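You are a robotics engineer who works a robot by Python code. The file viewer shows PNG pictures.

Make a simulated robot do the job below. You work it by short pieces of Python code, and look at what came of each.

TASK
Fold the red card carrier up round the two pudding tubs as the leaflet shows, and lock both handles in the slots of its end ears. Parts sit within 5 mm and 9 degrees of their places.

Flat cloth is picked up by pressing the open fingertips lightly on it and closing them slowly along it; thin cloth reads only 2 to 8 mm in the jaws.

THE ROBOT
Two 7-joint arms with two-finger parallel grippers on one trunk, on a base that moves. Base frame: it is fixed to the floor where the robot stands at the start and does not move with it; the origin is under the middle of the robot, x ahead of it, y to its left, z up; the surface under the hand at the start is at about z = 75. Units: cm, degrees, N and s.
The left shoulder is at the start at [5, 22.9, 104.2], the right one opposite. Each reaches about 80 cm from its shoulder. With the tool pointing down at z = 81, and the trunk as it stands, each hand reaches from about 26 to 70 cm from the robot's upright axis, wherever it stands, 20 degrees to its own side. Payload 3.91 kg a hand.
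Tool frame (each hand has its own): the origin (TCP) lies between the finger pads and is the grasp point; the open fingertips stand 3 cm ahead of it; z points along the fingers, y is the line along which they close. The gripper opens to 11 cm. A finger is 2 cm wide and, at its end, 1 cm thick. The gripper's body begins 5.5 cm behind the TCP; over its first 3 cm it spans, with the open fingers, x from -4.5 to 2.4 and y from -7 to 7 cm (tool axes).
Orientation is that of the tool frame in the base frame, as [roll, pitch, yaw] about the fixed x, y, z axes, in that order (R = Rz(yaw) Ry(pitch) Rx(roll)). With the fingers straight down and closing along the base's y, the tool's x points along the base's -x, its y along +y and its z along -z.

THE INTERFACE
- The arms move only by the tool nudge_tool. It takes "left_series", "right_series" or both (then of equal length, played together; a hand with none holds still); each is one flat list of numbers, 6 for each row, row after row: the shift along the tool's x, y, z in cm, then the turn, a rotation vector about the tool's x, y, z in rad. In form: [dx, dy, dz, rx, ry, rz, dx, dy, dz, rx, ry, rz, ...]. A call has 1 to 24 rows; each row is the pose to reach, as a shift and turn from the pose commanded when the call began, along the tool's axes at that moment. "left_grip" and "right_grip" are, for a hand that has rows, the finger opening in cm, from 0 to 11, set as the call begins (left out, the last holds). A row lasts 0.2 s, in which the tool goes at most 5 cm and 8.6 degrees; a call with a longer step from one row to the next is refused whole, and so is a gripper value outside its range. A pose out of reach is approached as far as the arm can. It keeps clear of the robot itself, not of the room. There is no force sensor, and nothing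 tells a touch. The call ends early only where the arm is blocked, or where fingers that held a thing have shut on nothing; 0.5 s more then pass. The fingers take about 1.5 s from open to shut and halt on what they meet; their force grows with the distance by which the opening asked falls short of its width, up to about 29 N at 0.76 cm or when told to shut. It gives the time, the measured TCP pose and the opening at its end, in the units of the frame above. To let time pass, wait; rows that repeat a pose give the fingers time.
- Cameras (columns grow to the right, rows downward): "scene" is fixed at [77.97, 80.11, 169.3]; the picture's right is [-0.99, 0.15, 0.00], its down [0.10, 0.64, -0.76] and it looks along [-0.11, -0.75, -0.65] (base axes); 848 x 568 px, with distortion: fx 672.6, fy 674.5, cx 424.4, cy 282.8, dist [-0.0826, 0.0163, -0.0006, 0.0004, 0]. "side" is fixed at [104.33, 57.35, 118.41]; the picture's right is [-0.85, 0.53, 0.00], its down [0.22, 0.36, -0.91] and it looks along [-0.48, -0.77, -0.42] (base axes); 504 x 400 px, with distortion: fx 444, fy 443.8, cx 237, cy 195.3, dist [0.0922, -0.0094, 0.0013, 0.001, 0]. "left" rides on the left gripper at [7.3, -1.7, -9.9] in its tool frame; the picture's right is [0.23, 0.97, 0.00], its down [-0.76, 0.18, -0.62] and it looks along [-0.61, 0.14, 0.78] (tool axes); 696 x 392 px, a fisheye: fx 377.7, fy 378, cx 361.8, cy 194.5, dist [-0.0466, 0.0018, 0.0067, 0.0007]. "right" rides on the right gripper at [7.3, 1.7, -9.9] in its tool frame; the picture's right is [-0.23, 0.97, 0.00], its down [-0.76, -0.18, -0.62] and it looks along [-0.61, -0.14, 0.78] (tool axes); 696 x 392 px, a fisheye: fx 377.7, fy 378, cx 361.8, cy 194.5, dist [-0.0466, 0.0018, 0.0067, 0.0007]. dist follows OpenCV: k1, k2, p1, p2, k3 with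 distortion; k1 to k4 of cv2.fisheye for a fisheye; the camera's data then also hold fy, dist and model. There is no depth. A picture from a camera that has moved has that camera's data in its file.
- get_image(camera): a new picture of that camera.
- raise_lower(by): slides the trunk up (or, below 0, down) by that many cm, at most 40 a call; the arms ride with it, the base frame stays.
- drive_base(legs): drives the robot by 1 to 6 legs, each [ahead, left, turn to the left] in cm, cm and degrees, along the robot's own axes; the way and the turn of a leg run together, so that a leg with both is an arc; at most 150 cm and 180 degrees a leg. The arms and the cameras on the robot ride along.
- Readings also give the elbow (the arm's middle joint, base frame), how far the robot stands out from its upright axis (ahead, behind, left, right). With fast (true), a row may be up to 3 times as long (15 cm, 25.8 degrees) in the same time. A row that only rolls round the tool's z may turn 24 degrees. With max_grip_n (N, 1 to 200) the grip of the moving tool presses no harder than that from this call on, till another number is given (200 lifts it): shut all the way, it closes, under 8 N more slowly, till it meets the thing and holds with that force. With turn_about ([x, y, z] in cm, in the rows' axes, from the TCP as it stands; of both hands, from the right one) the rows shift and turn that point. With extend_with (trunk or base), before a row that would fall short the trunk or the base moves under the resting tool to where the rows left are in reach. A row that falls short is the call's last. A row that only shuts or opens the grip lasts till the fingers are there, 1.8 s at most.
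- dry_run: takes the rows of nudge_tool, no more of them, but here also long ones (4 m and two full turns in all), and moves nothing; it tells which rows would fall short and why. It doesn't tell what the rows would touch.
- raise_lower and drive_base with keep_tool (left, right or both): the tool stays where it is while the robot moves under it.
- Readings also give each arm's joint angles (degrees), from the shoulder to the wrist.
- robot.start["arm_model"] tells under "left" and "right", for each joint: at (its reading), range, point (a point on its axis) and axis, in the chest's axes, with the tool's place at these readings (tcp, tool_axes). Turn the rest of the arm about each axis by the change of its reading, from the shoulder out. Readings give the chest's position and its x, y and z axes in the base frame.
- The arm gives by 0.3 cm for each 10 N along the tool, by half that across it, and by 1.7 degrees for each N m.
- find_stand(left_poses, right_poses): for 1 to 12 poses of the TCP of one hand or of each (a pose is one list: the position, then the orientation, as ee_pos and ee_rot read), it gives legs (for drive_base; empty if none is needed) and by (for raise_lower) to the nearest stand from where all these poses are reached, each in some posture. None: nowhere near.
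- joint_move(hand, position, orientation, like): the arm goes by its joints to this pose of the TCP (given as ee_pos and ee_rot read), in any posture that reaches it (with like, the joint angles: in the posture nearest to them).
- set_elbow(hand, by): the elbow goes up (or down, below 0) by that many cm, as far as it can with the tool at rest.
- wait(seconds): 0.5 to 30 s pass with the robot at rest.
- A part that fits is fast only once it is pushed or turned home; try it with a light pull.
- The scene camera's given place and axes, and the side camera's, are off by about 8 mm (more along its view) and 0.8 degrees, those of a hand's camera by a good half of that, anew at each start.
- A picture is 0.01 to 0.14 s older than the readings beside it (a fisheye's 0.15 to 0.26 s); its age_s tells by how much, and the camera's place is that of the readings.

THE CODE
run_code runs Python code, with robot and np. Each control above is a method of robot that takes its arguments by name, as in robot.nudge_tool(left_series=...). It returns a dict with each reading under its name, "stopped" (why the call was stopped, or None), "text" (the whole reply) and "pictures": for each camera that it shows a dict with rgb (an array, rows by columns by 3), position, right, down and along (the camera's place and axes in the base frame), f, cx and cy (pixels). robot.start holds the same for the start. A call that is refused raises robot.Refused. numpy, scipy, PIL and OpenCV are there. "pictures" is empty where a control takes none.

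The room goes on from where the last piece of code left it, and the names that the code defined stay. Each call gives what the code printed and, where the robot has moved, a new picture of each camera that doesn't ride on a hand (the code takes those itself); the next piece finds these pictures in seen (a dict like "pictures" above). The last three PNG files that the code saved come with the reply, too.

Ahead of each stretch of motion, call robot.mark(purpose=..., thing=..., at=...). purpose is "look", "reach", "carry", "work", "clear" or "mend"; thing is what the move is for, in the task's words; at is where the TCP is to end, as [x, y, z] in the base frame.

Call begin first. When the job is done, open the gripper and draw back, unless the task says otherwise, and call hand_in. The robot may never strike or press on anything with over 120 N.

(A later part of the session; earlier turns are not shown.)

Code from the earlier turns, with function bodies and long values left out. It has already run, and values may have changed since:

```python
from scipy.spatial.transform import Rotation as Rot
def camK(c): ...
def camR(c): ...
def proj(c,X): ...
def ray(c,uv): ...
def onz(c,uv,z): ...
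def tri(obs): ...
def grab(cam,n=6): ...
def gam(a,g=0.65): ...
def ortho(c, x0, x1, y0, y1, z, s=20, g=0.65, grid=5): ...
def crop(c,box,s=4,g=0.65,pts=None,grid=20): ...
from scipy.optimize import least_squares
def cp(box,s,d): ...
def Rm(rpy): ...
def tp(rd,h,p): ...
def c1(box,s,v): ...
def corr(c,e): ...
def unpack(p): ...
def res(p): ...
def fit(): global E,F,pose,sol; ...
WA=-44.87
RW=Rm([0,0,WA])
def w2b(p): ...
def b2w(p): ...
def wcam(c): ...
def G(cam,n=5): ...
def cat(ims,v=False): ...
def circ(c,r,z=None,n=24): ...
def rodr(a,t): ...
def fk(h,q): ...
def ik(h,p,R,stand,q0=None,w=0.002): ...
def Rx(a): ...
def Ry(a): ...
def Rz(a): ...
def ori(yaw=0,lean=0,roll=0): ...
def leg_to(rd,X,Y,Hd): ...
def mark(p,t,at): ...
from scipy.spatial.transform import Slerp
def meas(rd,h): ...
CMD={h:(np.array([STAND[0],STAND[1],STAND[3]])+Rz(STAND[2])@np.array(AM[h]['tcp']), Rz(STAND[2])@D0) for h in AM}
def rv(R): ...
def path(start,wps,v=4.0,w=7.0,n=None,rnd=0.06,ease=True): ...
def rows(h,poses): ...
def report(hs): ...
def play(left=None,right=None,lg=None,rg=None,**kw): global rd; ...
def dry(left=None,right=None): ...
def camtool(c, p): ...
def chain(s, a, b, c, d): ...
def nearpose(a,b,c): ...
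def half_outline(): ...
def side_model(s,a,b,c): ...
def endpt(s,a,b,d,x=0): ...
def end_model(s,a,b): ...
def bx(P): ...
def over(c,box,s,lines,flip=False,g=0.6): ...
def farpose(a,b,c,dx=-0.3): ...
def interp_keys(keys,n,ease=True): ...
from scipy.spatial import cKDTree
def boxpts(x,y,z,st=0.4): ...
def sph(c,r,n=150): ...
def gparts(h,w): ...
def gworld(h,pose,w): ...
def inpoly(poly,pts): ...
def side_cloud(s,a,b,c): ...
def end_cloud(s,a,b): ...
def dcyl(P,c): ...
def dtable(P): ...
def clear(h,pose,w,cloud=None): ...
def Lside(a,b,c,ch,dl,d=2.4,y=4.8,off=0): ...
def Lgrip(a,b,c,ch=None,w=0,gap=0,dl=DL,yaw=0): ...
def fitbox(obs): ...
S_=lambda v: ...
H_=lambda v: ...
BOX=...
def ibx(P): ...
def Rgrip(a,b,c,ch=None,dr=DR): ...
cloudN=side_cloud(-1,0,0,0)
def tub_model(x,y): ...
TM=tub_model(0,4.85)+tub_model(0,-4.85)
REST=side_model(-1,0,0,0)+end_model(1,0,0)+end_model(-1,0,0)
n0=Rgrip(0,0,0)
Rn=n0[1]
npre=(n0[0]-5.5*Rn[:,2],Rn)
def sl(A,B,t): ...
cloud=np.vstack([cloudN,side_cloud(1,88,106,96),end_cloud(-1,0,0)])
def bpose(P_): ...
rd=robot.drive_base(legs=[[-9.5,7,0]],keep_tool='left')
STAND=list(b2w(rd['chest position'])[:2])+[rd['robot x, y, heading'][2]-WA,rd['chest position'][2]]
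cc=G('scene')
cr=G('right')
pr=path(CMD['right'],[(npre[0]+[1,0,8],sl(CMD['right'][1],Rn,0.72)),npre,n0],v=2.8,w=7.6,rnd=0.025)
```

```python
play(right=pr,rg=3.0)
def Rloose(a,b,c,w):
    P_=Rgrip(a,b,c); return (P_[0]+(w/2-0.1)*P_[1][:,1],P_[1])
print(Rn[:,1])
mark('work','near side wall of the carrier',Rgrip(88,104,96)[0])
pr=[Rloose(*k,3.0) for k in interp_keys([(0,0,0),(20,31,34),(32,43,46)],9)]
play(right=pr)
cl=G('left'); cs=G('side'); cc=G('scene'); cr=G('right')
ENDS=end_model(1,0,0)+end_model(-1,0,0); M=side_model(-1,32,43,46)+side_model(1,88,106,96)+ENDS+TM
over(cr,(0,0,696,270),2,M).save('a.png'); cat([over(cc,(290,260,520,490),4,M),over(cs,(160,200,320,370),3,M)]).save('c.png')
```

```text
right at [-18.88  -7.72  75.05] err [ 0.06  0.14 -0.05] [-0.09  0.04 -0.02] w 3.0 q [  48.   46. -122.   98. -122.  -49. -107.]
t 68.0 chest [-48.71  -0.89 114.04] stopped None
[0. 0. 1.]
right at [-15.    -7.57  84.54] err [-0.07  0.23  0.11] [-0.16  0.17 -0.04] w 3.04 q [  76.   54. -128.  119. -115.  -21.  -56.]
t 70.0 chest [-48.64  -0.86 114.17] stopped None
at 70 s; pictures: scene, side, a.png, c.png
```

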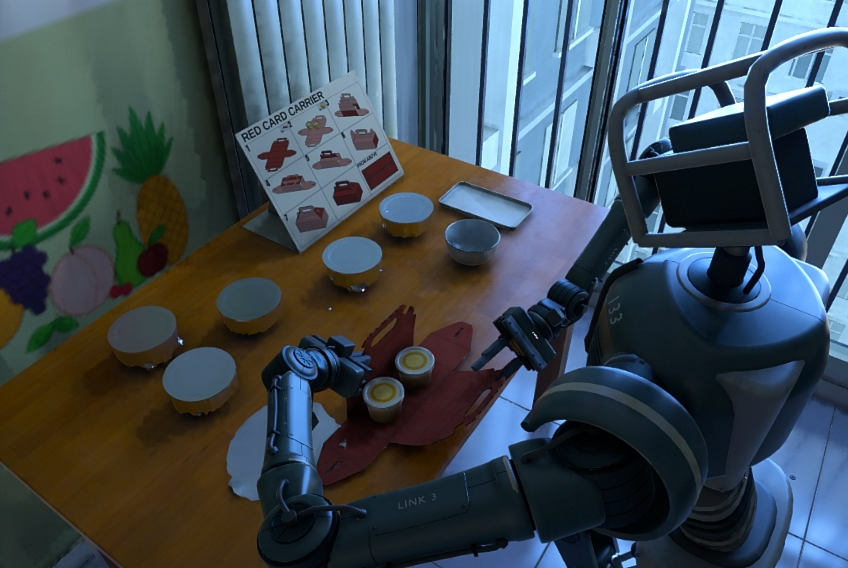

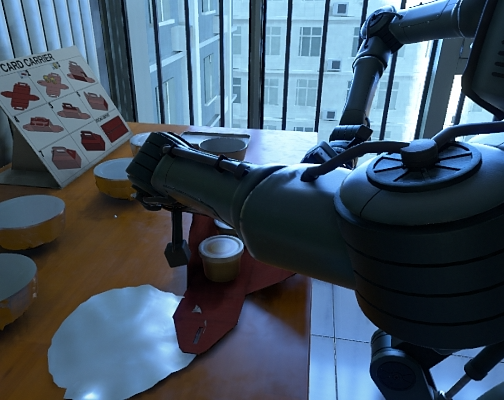

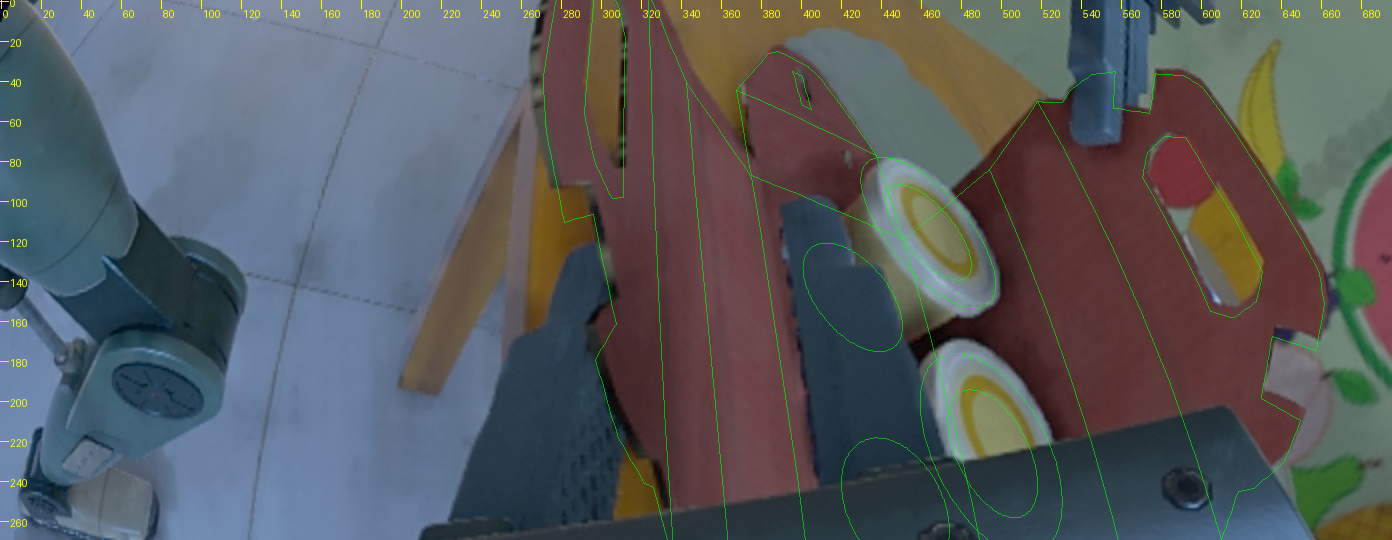

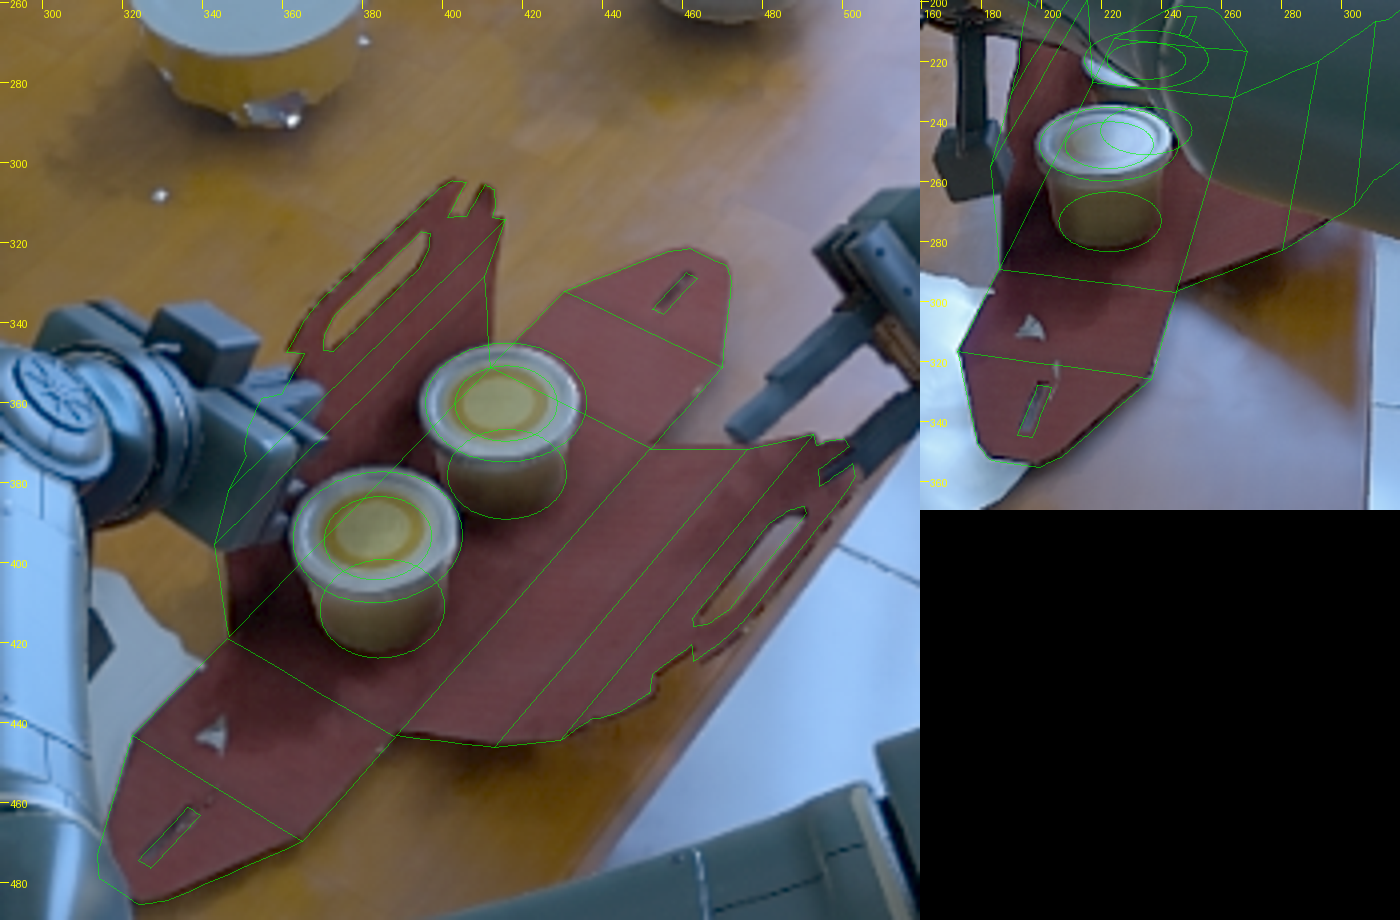

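```python
K=interp_keys([(32,43,46),(86,97,99)],11); ws=[2.6,1.8]+[1.4]*9
pr=[Rloose(*k,w) for k,w in zip(K,ws)]
t=robot.dry_run(right_series=rows('right',pr))['text']; print(t); assert 'every row' in t
play(right=pr,rg=1.4)
play(right=[CMD['right']],rg=0)
cl=G('left'); cs=G('side'); cc=G('scene'); cr=G('right')
M=side_model(-1,90,99,99)+side_model(1,88,106,96)+ENDS
cat([over(cl,(0,0,696,270),2,M),over(cr,(0,0,696,270),2,M)],True).save('a.png'); cat([over(cc,(290,260,520,490),4,M),over(cs,(160,200,280,370),4,M)]).save('c.png')
```

```text
every row is in reach
right at [-4.46 -7.46 88.3 ] err [-0.15  0.15 -0.1 ] [-0.04  0.22  0.09] w 1.46 q [ 102.   30. -147.   92. -144.  -45.   50.]
t 72.5 chest [-48.65  -0.87 114.19] stopped None
right at [-4.49 -7.46 88.33] err [-0.17  0.15 -0.07] [-0.01  0.3   0.17] w 0.15 q [ 102.   30. -147.   93. -144.  -45.   49.]
t 73.1 chest [-48.65  -0.87 114.19] stopped None
at 73 s; pictures: scene, side, a.png, c.png
```

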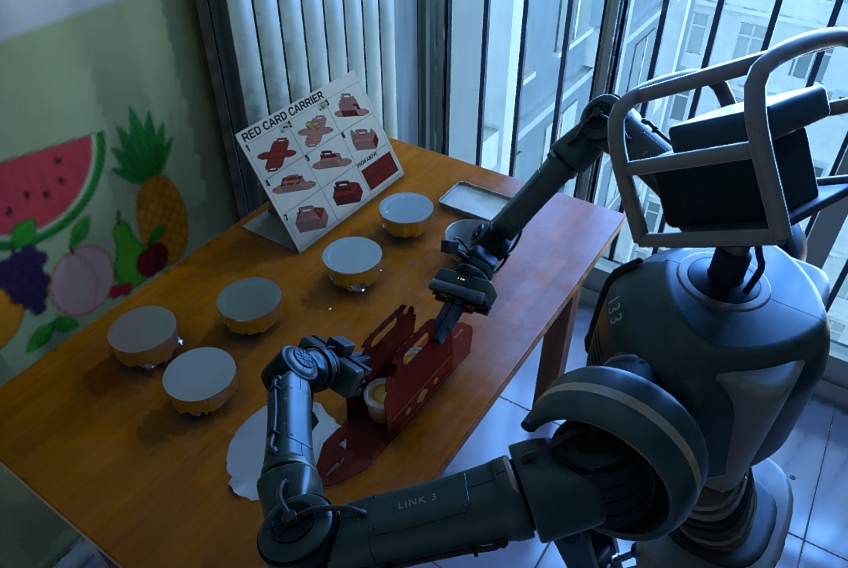

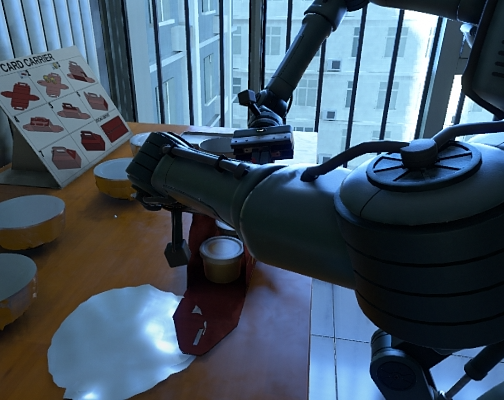

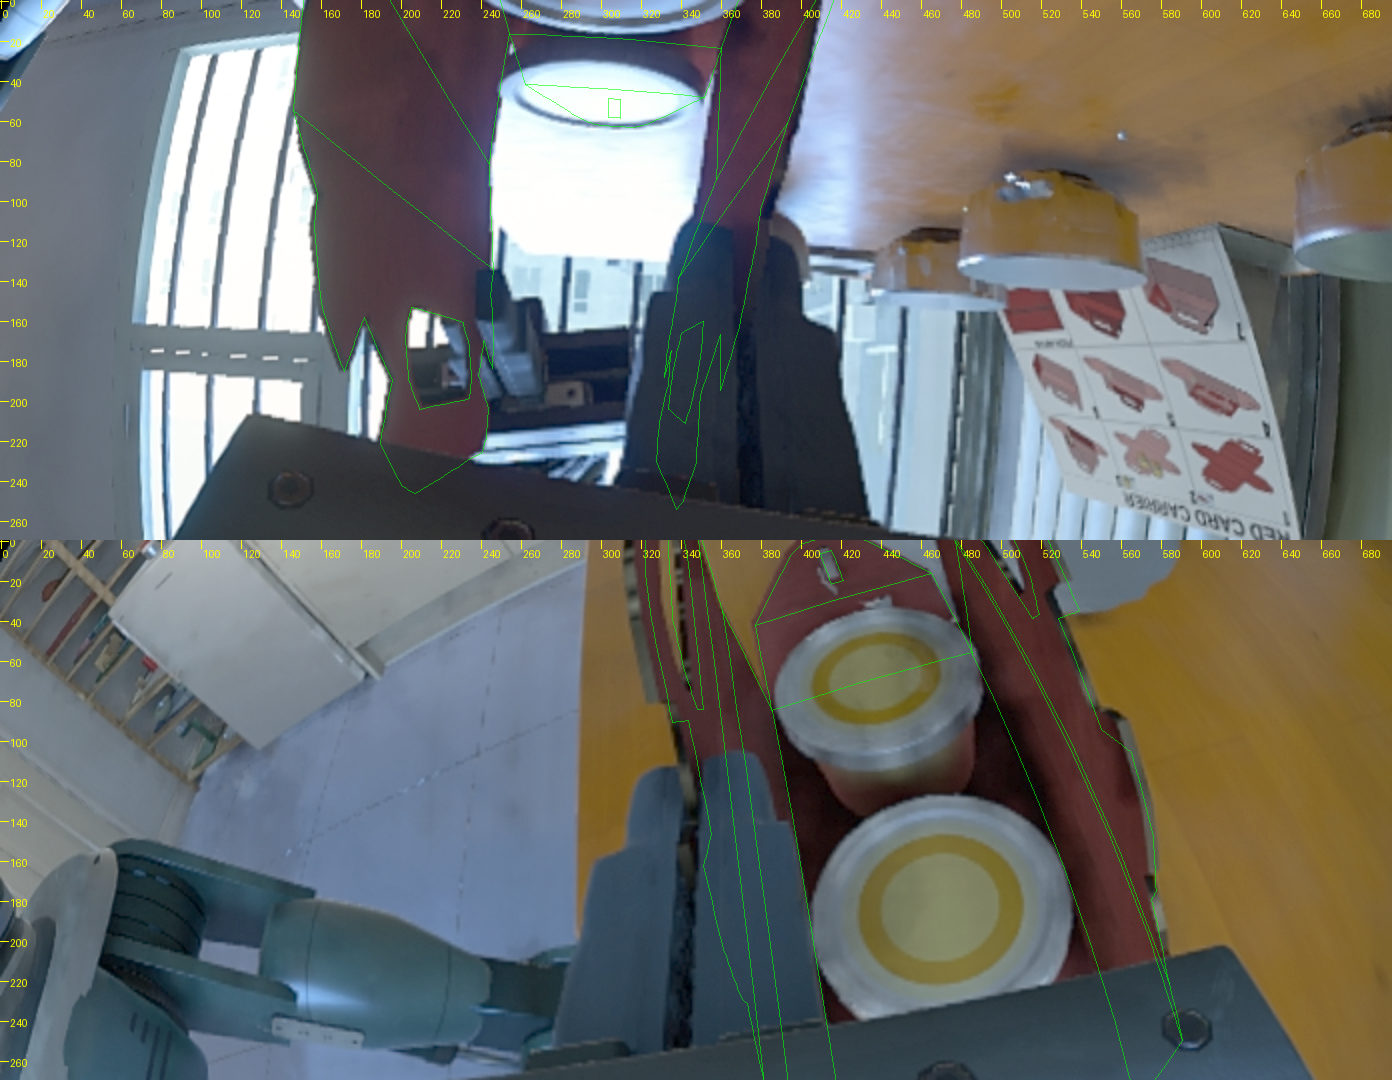

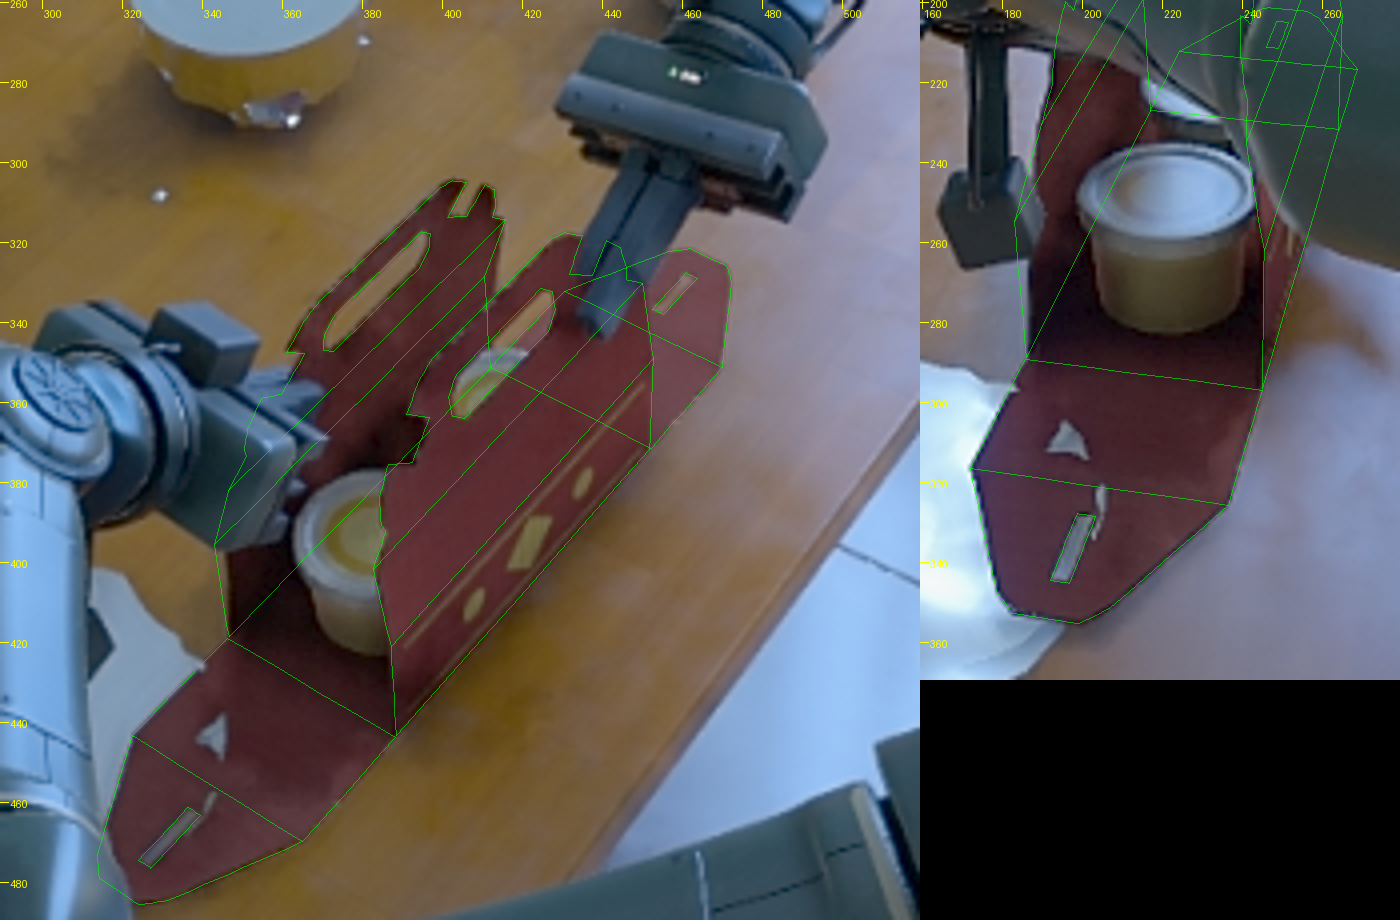

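```python
print(Lgrip(88,106,96)[0],meas(rd,'left')[0],CMD['left'][0]); print(Rgrip(90,99,99)[0],meas(rd,'right')[0],CMD['right'][0])
oL=meas(rd,'left')[0]-Lgrip(88,106,96)[0]; oL[0]=0; oL[1]+=0.05
oR=CMD['right'][0]-Rgrip(90,99,99)[0]; oR[0]=0.12
print(oL,oR)
def LG(*k): P_=Lgrip(*k); return (P_[0]+oL,Rz(-0.3)@P_[1])
def RG(*k): P_=Rgrip(*k); return (P_[0]+oR,P_[1])
KL=[(90,109,96),(94,116,95),(96,124,93),(93,134,91),(89.5,144,90),(86.5,154,89),(84,163,88),(82.7,171,88),(82.2,176,88),(82,178,88)]
KR=[(90,104,101),(91,114,102),(95,124,96),(93,134,91)]+KL[4:]
pl=[LG(*k) for k in KL]; pr=[RG(*k) for k in KR]
for a_,b_,kl,kr in zip(pl,pr,KL,KR): print(a_[0].round(2),b_[0].round(2),clear('left',a_,.16,side_cloud(-1,*kr)).split('|')[2],clear('right',b_,.16,side_cloud(1,*kl)).split('|')[2])
print(clear('left',pl[-1],.16),clear('right',pr[-1],.16))
dry(left=pl,right=pr)
```

```text
[ 2.18  8.75 88.82] [ 2.31  8.32 89.05] [ 2.3   8.37 88.73]
[-4.33 -7.61 88.48] [-4.49 -7.46 88.33] [-4.32 -7.61 88.4 ]
[ 0.   -0.37  0.23] [ 0.12  0.   -0.09]
[ 1.74  8.37 88.98] [-3.73 -7.6  88.3 ]  card f+ 5.6 f- 3.9 body 4.8 cam 10.6 wrist 9.5  card f+ 3.8 f- 5.5 body 4.3 cam 10.2 wrist 9.2
[ 0.86  8.35 88.76] [-2.83 -7.59 88.04]  card f+ 3.9 f- 2.2 body 4.9 cam 10.1 wrist 9.2  card f+ 2.0 f- 3.8 body 4.3 cam 10.0 wrist 8.6
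[ 0.21  8.34 88.44] [-2.01 -7.57 87.68]  card f+ 2.6 f- 0.8 body 5.1 cam 9.9 wrist 8.9  card f+ 0.7 f- 2.4 body 4.6 cam 10.2 wrist 8.4
[ 0.04  8.34 87.97] [-1.86 -7.57 87.22]  card f+ 2.4 f- 0.6 body 5.2 cam 9.8 wrist 8.9  card f+ 0.5 f- 2.2 body 4.7 cam 10.4 wrist 8.5
[-0.04  8.34 87.39] [-1.77 -7.57 86.63]  card f+ 2.2 f- 0.4 body 5.2 cam 9.8 wrist 8.9  card f+ 0.3 f- 2.1 body 4.7 cam 10.4 wrist 8.5
[-0.07  8.34 86.71] [-1.73 -7.57 85.95]  card f+ 2.1 f- 0.4 body 5.2 cam 9.9 wrist 8.9  card f+ 0.2 f- 2.0 body 4.7 cam 10.4 wrist 8.5
[ 0.    8.34 86.03] [-1.79 -7.57 85.27]  card f+ 2.1 f- 0.4 body 5.2 cam 9.9 wrist 8.9  card f+ 0.3 f- 2.0 body 4.7 cam 10.5 wrist 8.5
[-0.    8.34 85.4 ] [-1.79 -7.57 84.64]  card f+ 2.1 f- 0.4 body 5.2 cam 9.9 wrist 8.9  card f+ 0.3 f- 2.0 body 4.7 cam 10.5 wrist 8.5
[ 0.01  8.34 85.  ] [-1.8  -7.57 84.24]  card f+ 2.1 f- 0.5 body 5.2 cam 9.9 wrist 8.9  card f+ 0.3 f- 2.0 body 4.7 cam 10.5 wrist 8.5
[ 0.02  8.34 84.84] [-1.81 -7.57 84.08]  card f+ 2.1 f- 0.5 body 5.2 cam 9.9 wrist 8.9  card f+ 0.3 f- 2.0 body 4.7 cam 10.5 wrist 8.5
table f 7.2 body 11.1 cam 7.8 wr 13.7 | bowls 16.3 tubs 1.9 table f 7.0 body 6.9 cam 18.5 wr 9.7 | bowls 10.8 tubs 1.7
every row is in reach
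at 73 s; pictures: scene, side
```

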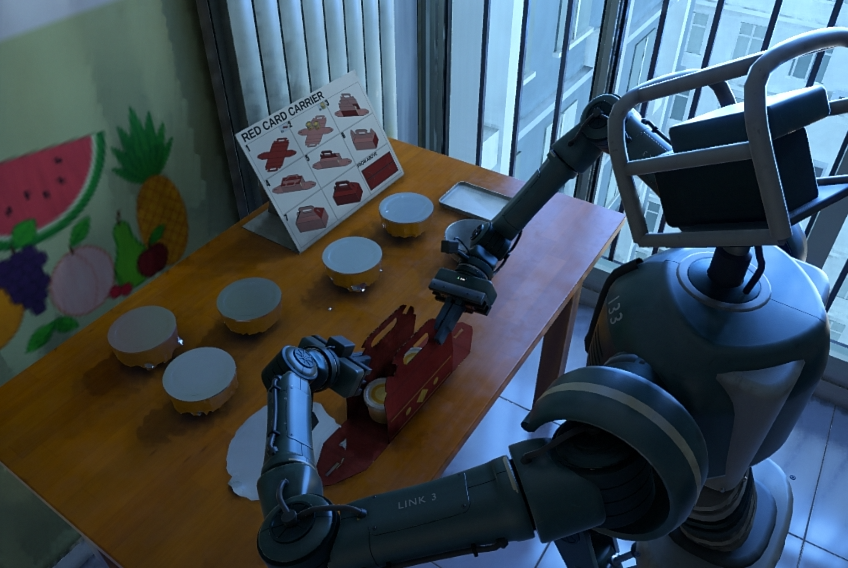

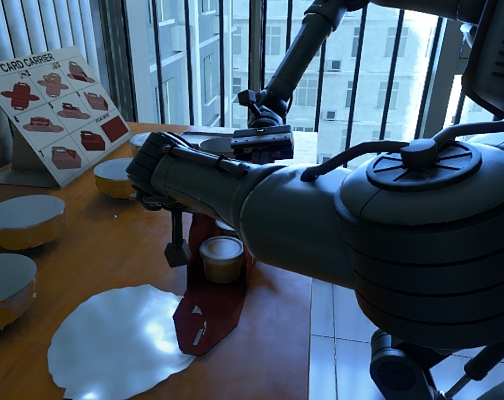

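```python
oL[2]-=0.28; oR[2]-=0.2
pl=[LG(*k) for k in KL]; pr=[RG(*k) for k in KR]; pr[0]=(pr[0][0]+[0,0,0.12],pr[0][1])
mark('work','roofs and handles of the carrier',pl[-1][0])
play(left=pl,right=pr)
cl=G('left'); cs=G('side'); cc=G('scene'); cr=G('right')
M=side_model(-1,82,178,88)+side_model(1,82,178,88)+ENDS
def views(M,sb=(310,280,510,490)):
    cat([over(cl,(0,0,696,280),2,M),over(cr,(0,0,696,280),2,M)],True).save('a.png'); cat([over(cc,sb,4,M),over(cs,(160,160,290,370),4,M)]).save('c.png')
views(M)
```

```text
left at [-0.12  8.32 85.05] err [-0.14 -0.01  0.49] [-0.51 -0.79  0.21] w 0.16 q [ 64.  45. -84.  88. 123. -47. -70.]
right at [-1.8  -7.46 84.05] err [0.01 0.11 0.17] [ 0.03  0.58 -0.04] w 0.15 q [  93.   29. -142.   84. -145.  -44.   38.]
t 75.4 chest [-48.81  -0.85 114.16] stopped None
at 75 s; pictures: scene, side, a.png, c.png
```

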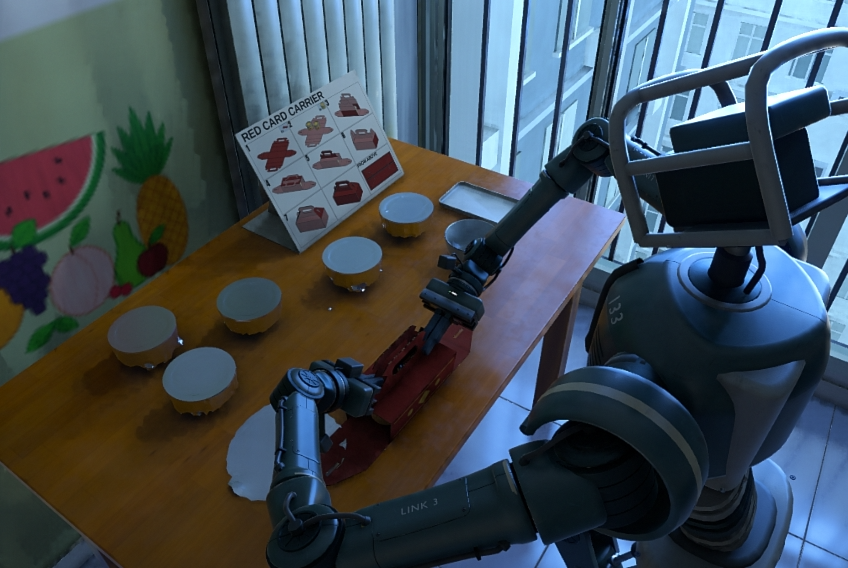

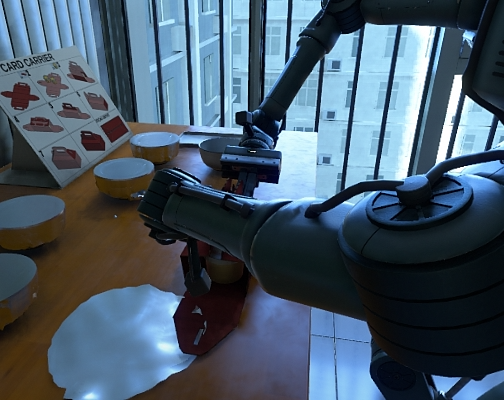

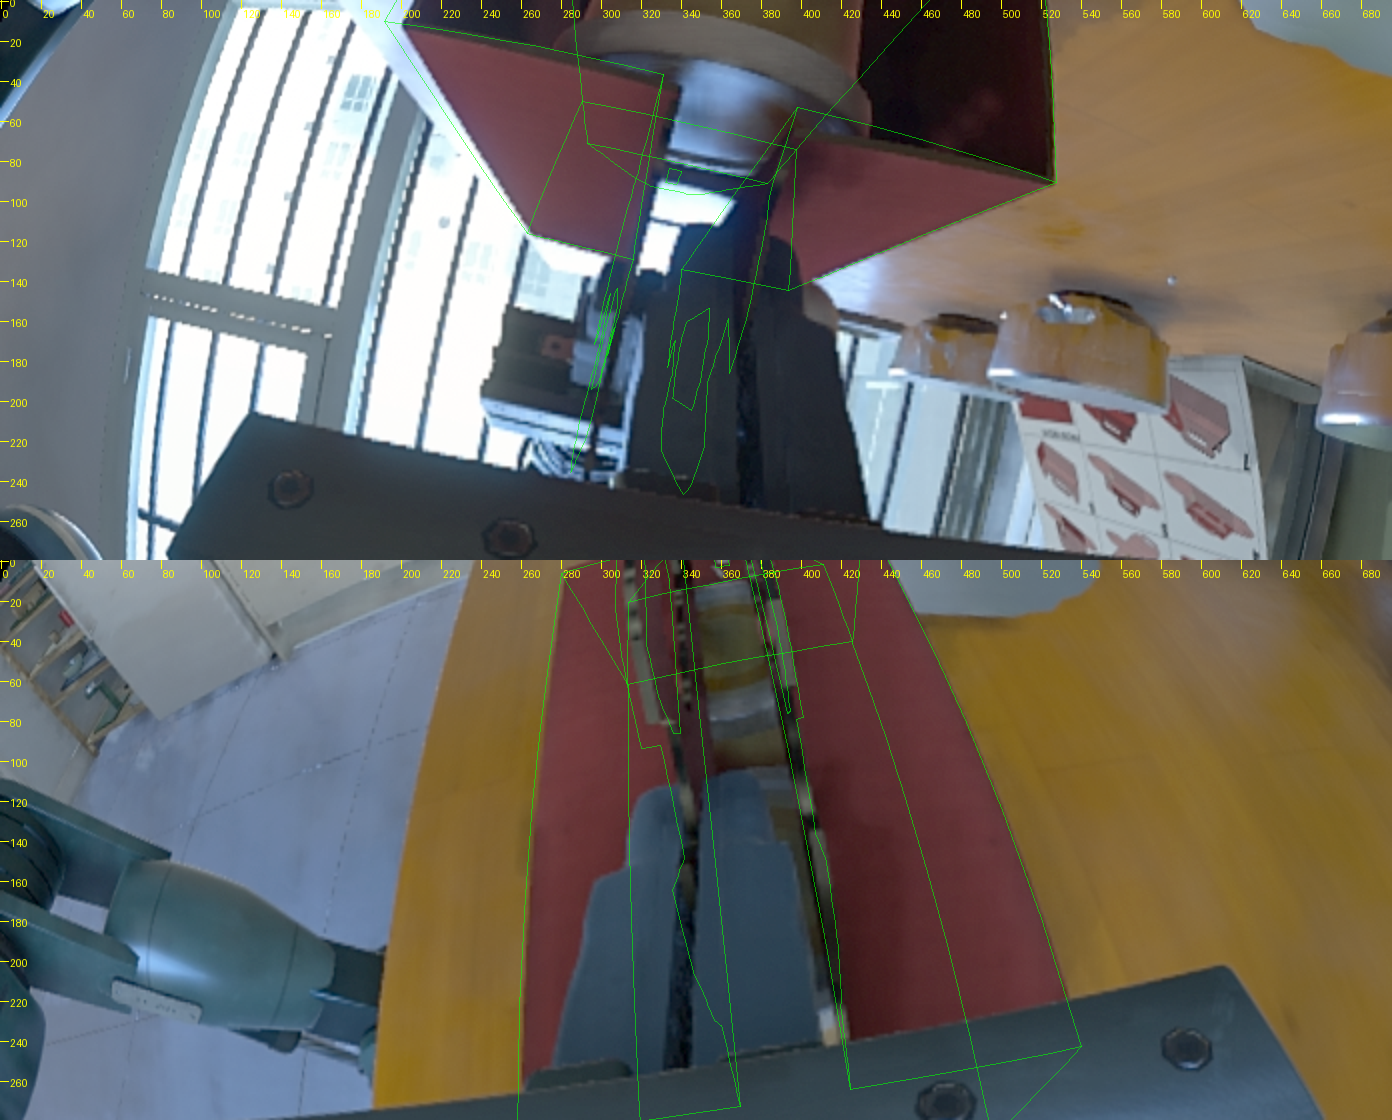

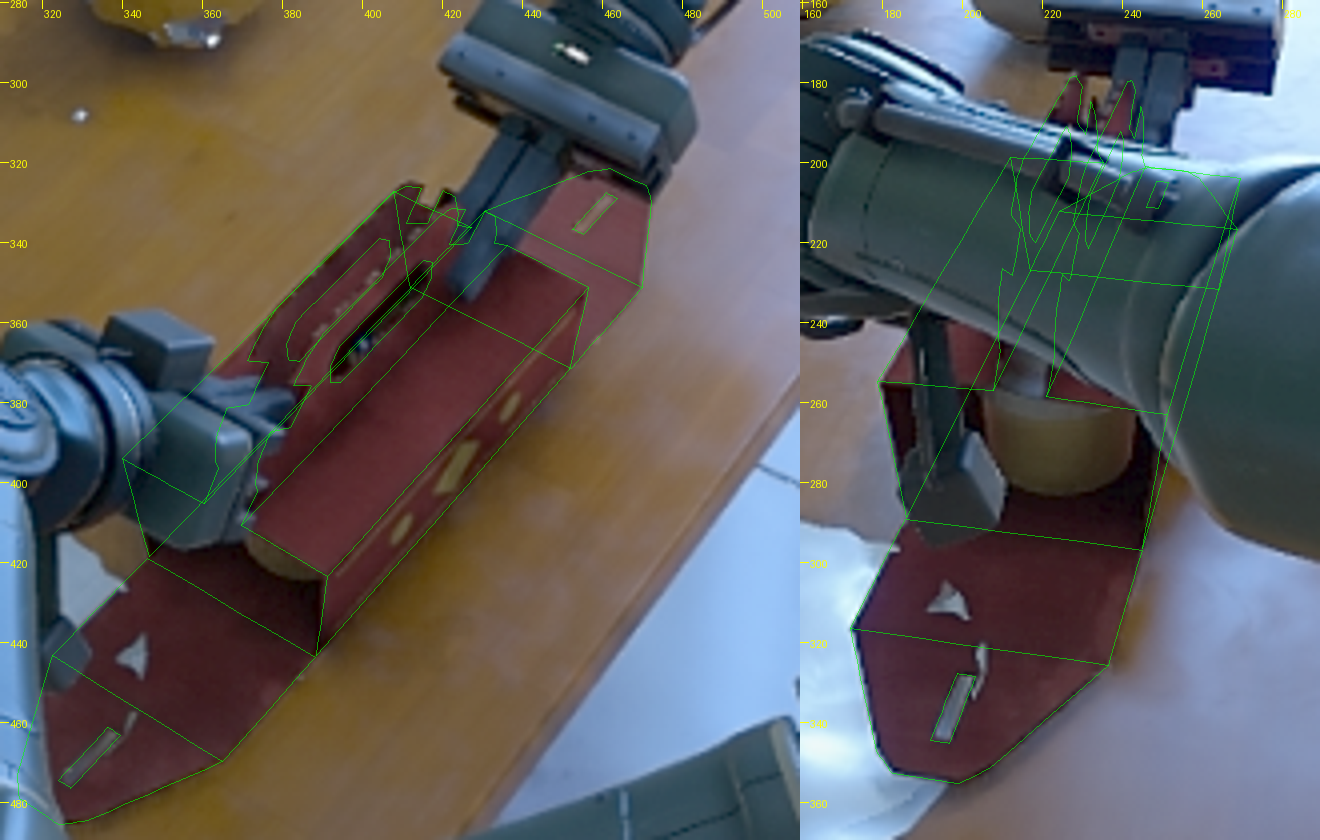

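```python
p,R=CMD['left']
oL2=oL+[0,0,0.25]
def LG2(*k): P_=Lgrip(*k); return (P_[0]+oL2,Rz(-0.3)@P_[1])
pl=[(p+[0.05,0,-0.25],R),(p+[0.1,0,-0.5],R),(p+[0.1,0,-0.5],R),LG2(81,175,88),LG2(79,168,86),LG2(77,161,84),LG2(76.5,158,83)]
play(left=pl)
p,R=CMD['left']; mark('clear','far handle of the carrier',p-5.5*R[:,2])
pl=[(p,R),(p+[0.1,0,0.1],R),(p-1.2*R[:,2],R),(p-3.2*R[:,2],R),(p-4.8*R[:,2],R),(p-5.5*R[:,2],R)]
play(left=pl,lg=2.2)
def look():
    global cl,cs,cc,cr
    cl=G('left'); cs=G('side'); cc=G('scene'); cr=G('right')
look(); views(side_model(-1,82,178,88)+side_model(1,74,148,80)+ENDS)
```

```text
left at [ 1.28  8.34 86.57] err [ 0.07 -0.02  0.36] [-0.51 -0.88  0.42] w 0.16 q [ 66.  43. -83.  83. 126. -53. -68.]
t 77.3 chest [-48.79  -0.83 114.16] stopped None
left at [ 1.56 12.66 89.94] err [-0.01 -0.04  0.37] [-0.24 -0.66  0.48] w 2.14 q [ 69.  48. -82.  84. 128. -59. -68.]
t 79.3 chest [-48.77  -0.83 114.11] stopped None
at 79 s; pictures: scene, side, a.png, c.png
```

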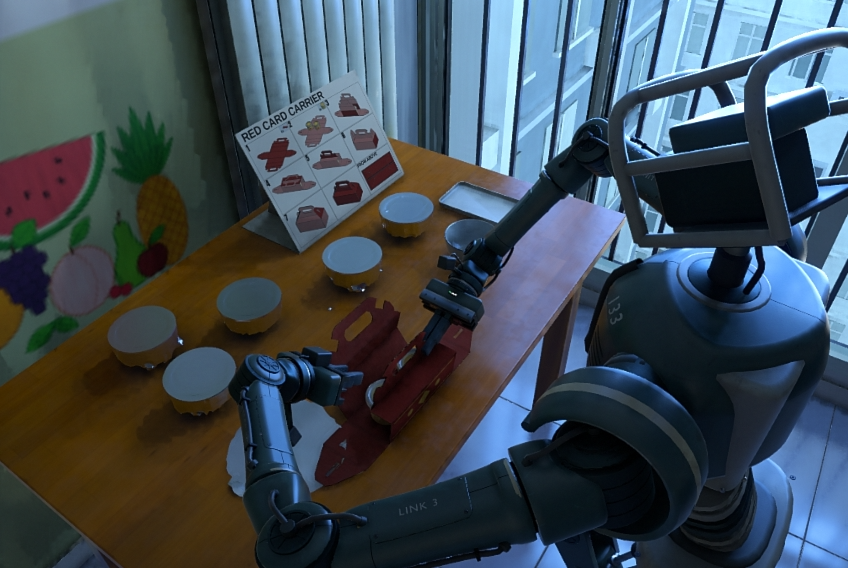

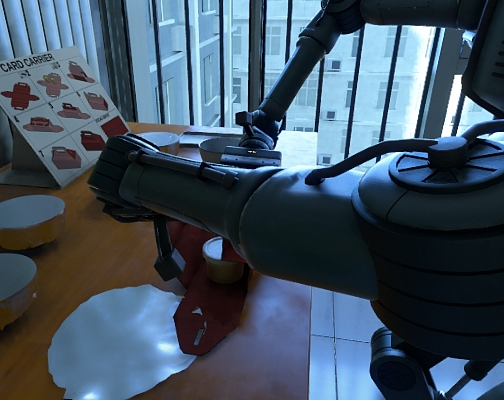

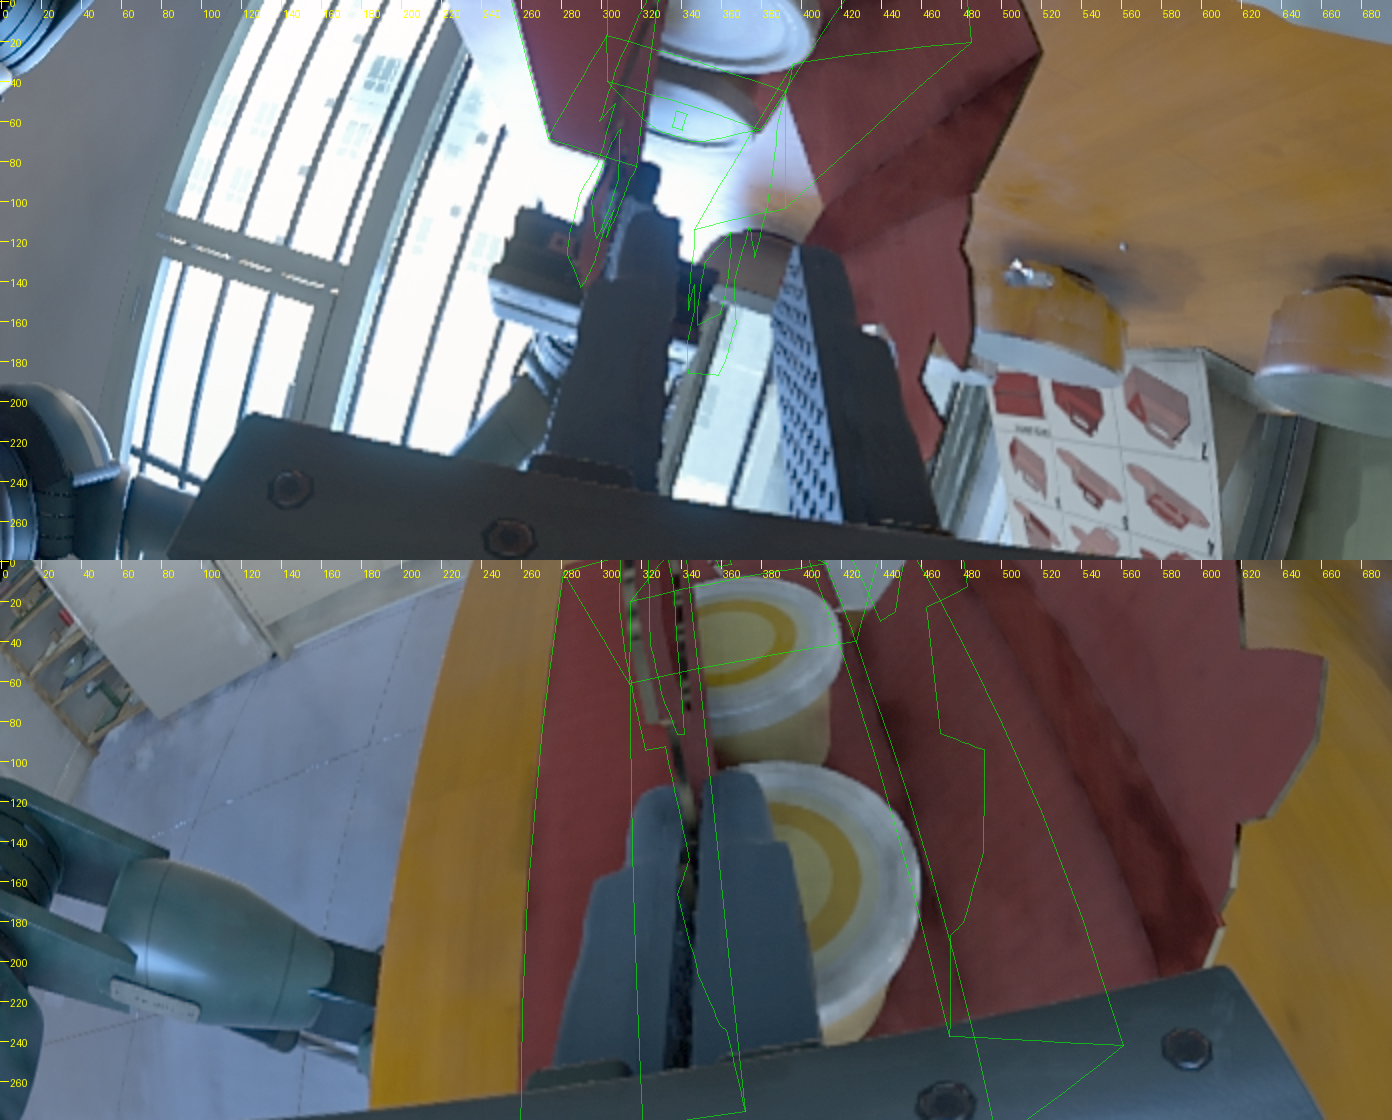

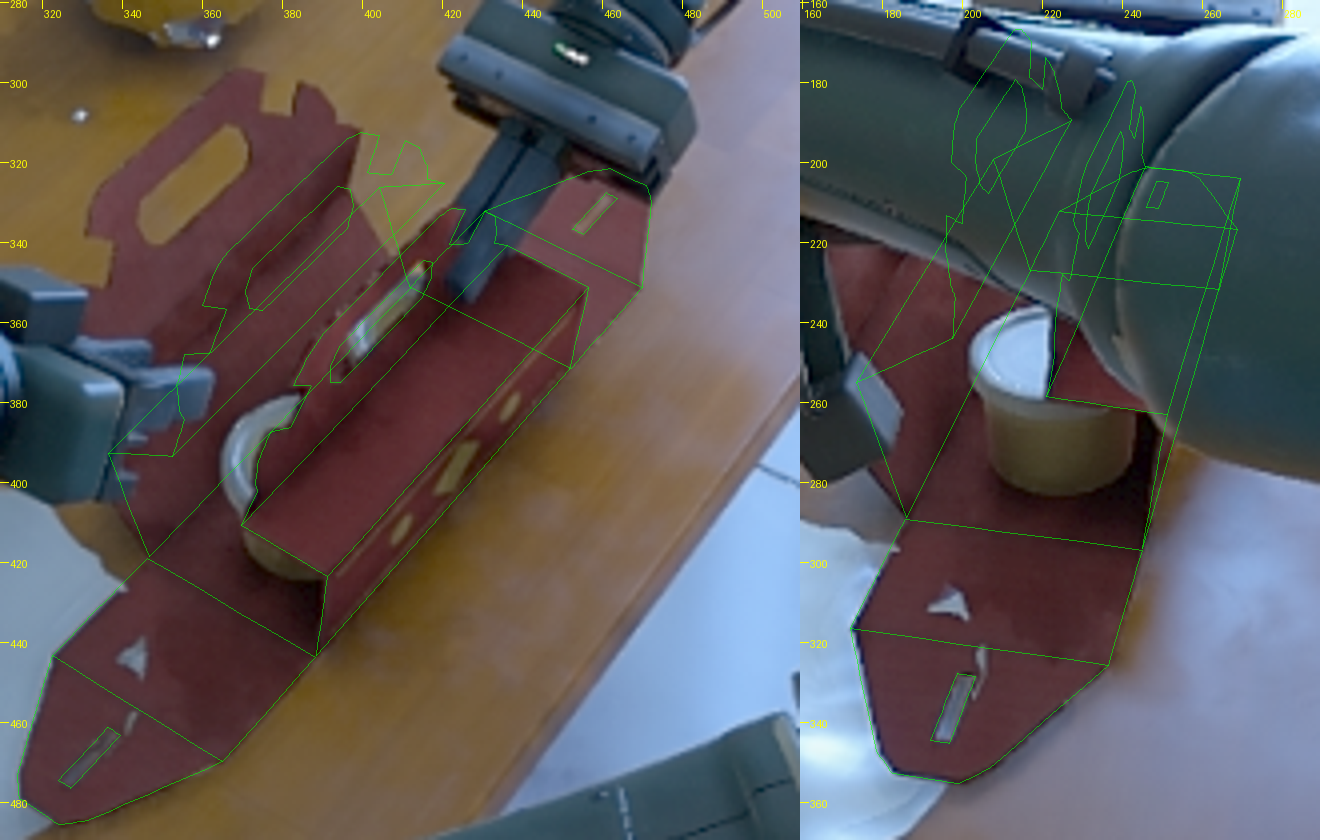

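```python
CMD['left']=(CMD['left'][0]+[0,-0.03,0.35],Rot.from_rotvec(np.radians([-0.27,-0.68,0.4])).as_matrix()@CMD['left'][1])
def fitside(s,obs,x0):
    def f(p): return np.concatenate([(proj(c,bx(chain(s,*p,d)+[0,y,0.07]))[0]-uv)/(0.5 if c['name'] in('scene','side') else 2.5) for c,d,y,uv in obs])
    r=least_squares(f,x0); print(r.x.round(1),np.abs(r.fun).max().round(1)); return r.x
S_=lambda v:c1((310,280),4,v)
FS=fitside(1,[(cc,4.02,-7.9,S_((298,82))),(cc,3.01,-6.57,S_((294,116))),(cc,4.24,-5.05,S_((262,113))),(cc,5.44,-6.29,S_((265,73))),(cc,5.44,6.29,S_((85,236))),(cc,4.24,5.05,S_((112,240))),(cc,0,-10,S_((363,133))),(cl,0,10,H_((1042,52))),(cl,4.02,7.9,H_((958,372))),(cr,0,-10,H_((1223,365)))],[57,113,62])
print(bx(chain(1,*FS,0)),bx(chain(1,*FS,6.75)))
cloudF=side_cloud(1,*FS); cloudN=side_cloud(-1,82,178,88)
def Ltip(tip,lean,ch=90):
    R=Rz(BOX[2])@Ry(90-ch)@ori(-90,lean); return (bx(tip)-3*R[:,2],R)
print(ibx(CMD['left'][0]+3*CMD['left'][1][:,2]))
A1=Ltip((3.4,10.3,88.3),42,76); A2=Ltip((3.0,6,87),30,72); A3=Ltip((2.9,2.2,86.7),20,72)
TR=cKDTree(np.vstack(list(gworld('right',CMD['right'],.16).values())))
pl=path(CMD['left'],[A1],n=6)+path(A1,[A2,A3],n=6)
for P_ in pl[1::2]: print(P_[0].round(1),clear('left',P_,11,cloudF).split('|')[2],clear('left',P_,11,cloudN).split('|')[2],'R %.1f'%TR.query(np.vstack(list(gworld('left',P_,11).values())))[0].min())
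for w in(3,5,7,9): print(w,clear('left',pl[2],w,cloudF).split('|')[2],clear('left',pl[2],w,cloudN).split('|')[2])
A5=Ltip((0,2.2,81.7),20); print('R %.1f'%TR.query(np.vstack(list(gworld('left',A5,2.7).values())))[0].min())
dry(left=pl+[Ltip((0,2.2,84.6),20),A5])
```

```text
[ 46.5 105.5  67.1] 23.4
[ 6.72  0.56 83.8 ] [ 9.34  0.61 90.02]
[ 2.54  9.82 88.09]
[ 2.  12.7 90.1]  card f+ 1.3 f- 11.3 body 9.8 cam 16.3 wrist 14.3  card f+ 9.7 f- 4.4 body 12.3 cam 16.4 wrist 16.2 R 15.4
[ 2.5 12.8 90.3]  card f+ 1.3 f- 11.2 body 9.8 cam 16.6 wrist 14.2  card f+ 10.0 f- 4.8 body 12.9 cam 17.0 wrist 16.7 R 15.7
[ 2.8 12.8 90.5]  card f+ 1.3 f- 11.1 body 9.7 cam 16.7 wrist 14.2  card f+ 10.2 f- 5.0 body 13.2 cam 17.3 wrist 17.0 R 15.8
[ 2.7 10.  89.9]  card f+ 0.1 f- 11.0 body 6.9 cam 14.4 wrist 11.7  card f+ 9.4 f- 2.8 body 10.9 cam 15.3 wrist 15.0 R 13.2
[ 2.7  6.1 89.4]  card f+ 0.0 f- 11.0 body 3.7 cam 11.5 wrist 8.8  card f+ 9.2 f- 1.2 body 8.7 cam 13.2 wrist 12.8 R 9.8
[ 2.8  3.7 89.4]  card f+ 0.0 f- 11.0 body 2.7 cam 10.4 wrist 7.8  card f+ 9.2 f- 1.1 body 7.8 cam 12.2 wrist 12.1 R 7.9
3  card f+ 3.7 f- 7.4 body 9.8 cam 16.4 wrist 14.3  card f+ 6.5 f- 4.3 body 12.6 cam 16.7 wrist 16.5
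5  card f+ 2.8 f- 8.3 body 9.8 cam 16.4 wrist 14.3  card f+ 7.3 f- 4.2 body 12.6 cam 16.7 wrist 16.5
7  card f+ 2.0 f- 9.3 body 9.8 cam 16.4 wrist 14.3  card f+ 8.1 f- 4.2 body 12.6 cam 16.7 wrist 16.5
9  card f+ 1.4 f- 10.3 body 9.8 cam 16.4 wrist 14.3  card f+ 9.0 f- 4.3 body 12.6 cam 16.7 wrist 16.5
R 6.3
every row is in reach
at 79 s; pictures: scene, side
```

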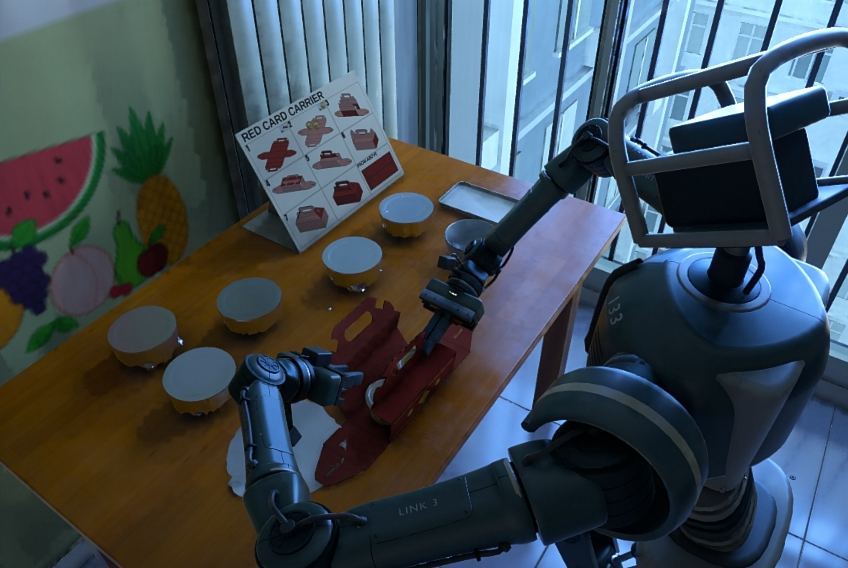

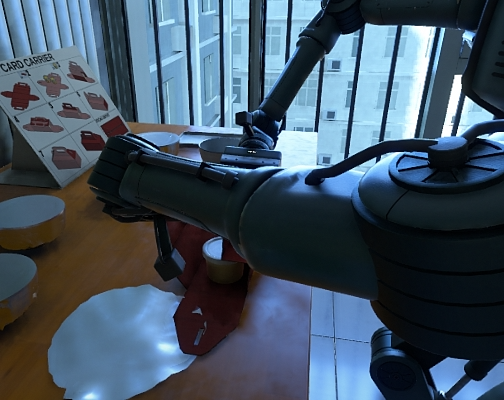

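```python
FS=fitside(1,[(cc,4.02,-7.9,S_((298,82))),(cc,3.01,-6.57,S_((294,116))),(cc,4.24,-5.05,S_((262,113))),(cc,5.44,-6.29,S_((265,73))),(cc,5.44,6.29,S_((85,236))),(cc,4.24,5.05,S_((112,240))),(cc,0,-10,S_((363,133))),(cl,4.02,7.9,H_((958,372)))],[57,113,62])
print(bx(chain(1,*FS,0)),bx(chain(1,*FS,6.75)))
views(side_model(-1,82,178,88)+side_model(1,*FS)+ENDS)
```

```text
[ 54.2 103.7  60.7] 2.9
[ 6.22  0.55 84.36] [ 9.52  0.61 90.25]
at 79 s; pictures: a.png, c.png
```

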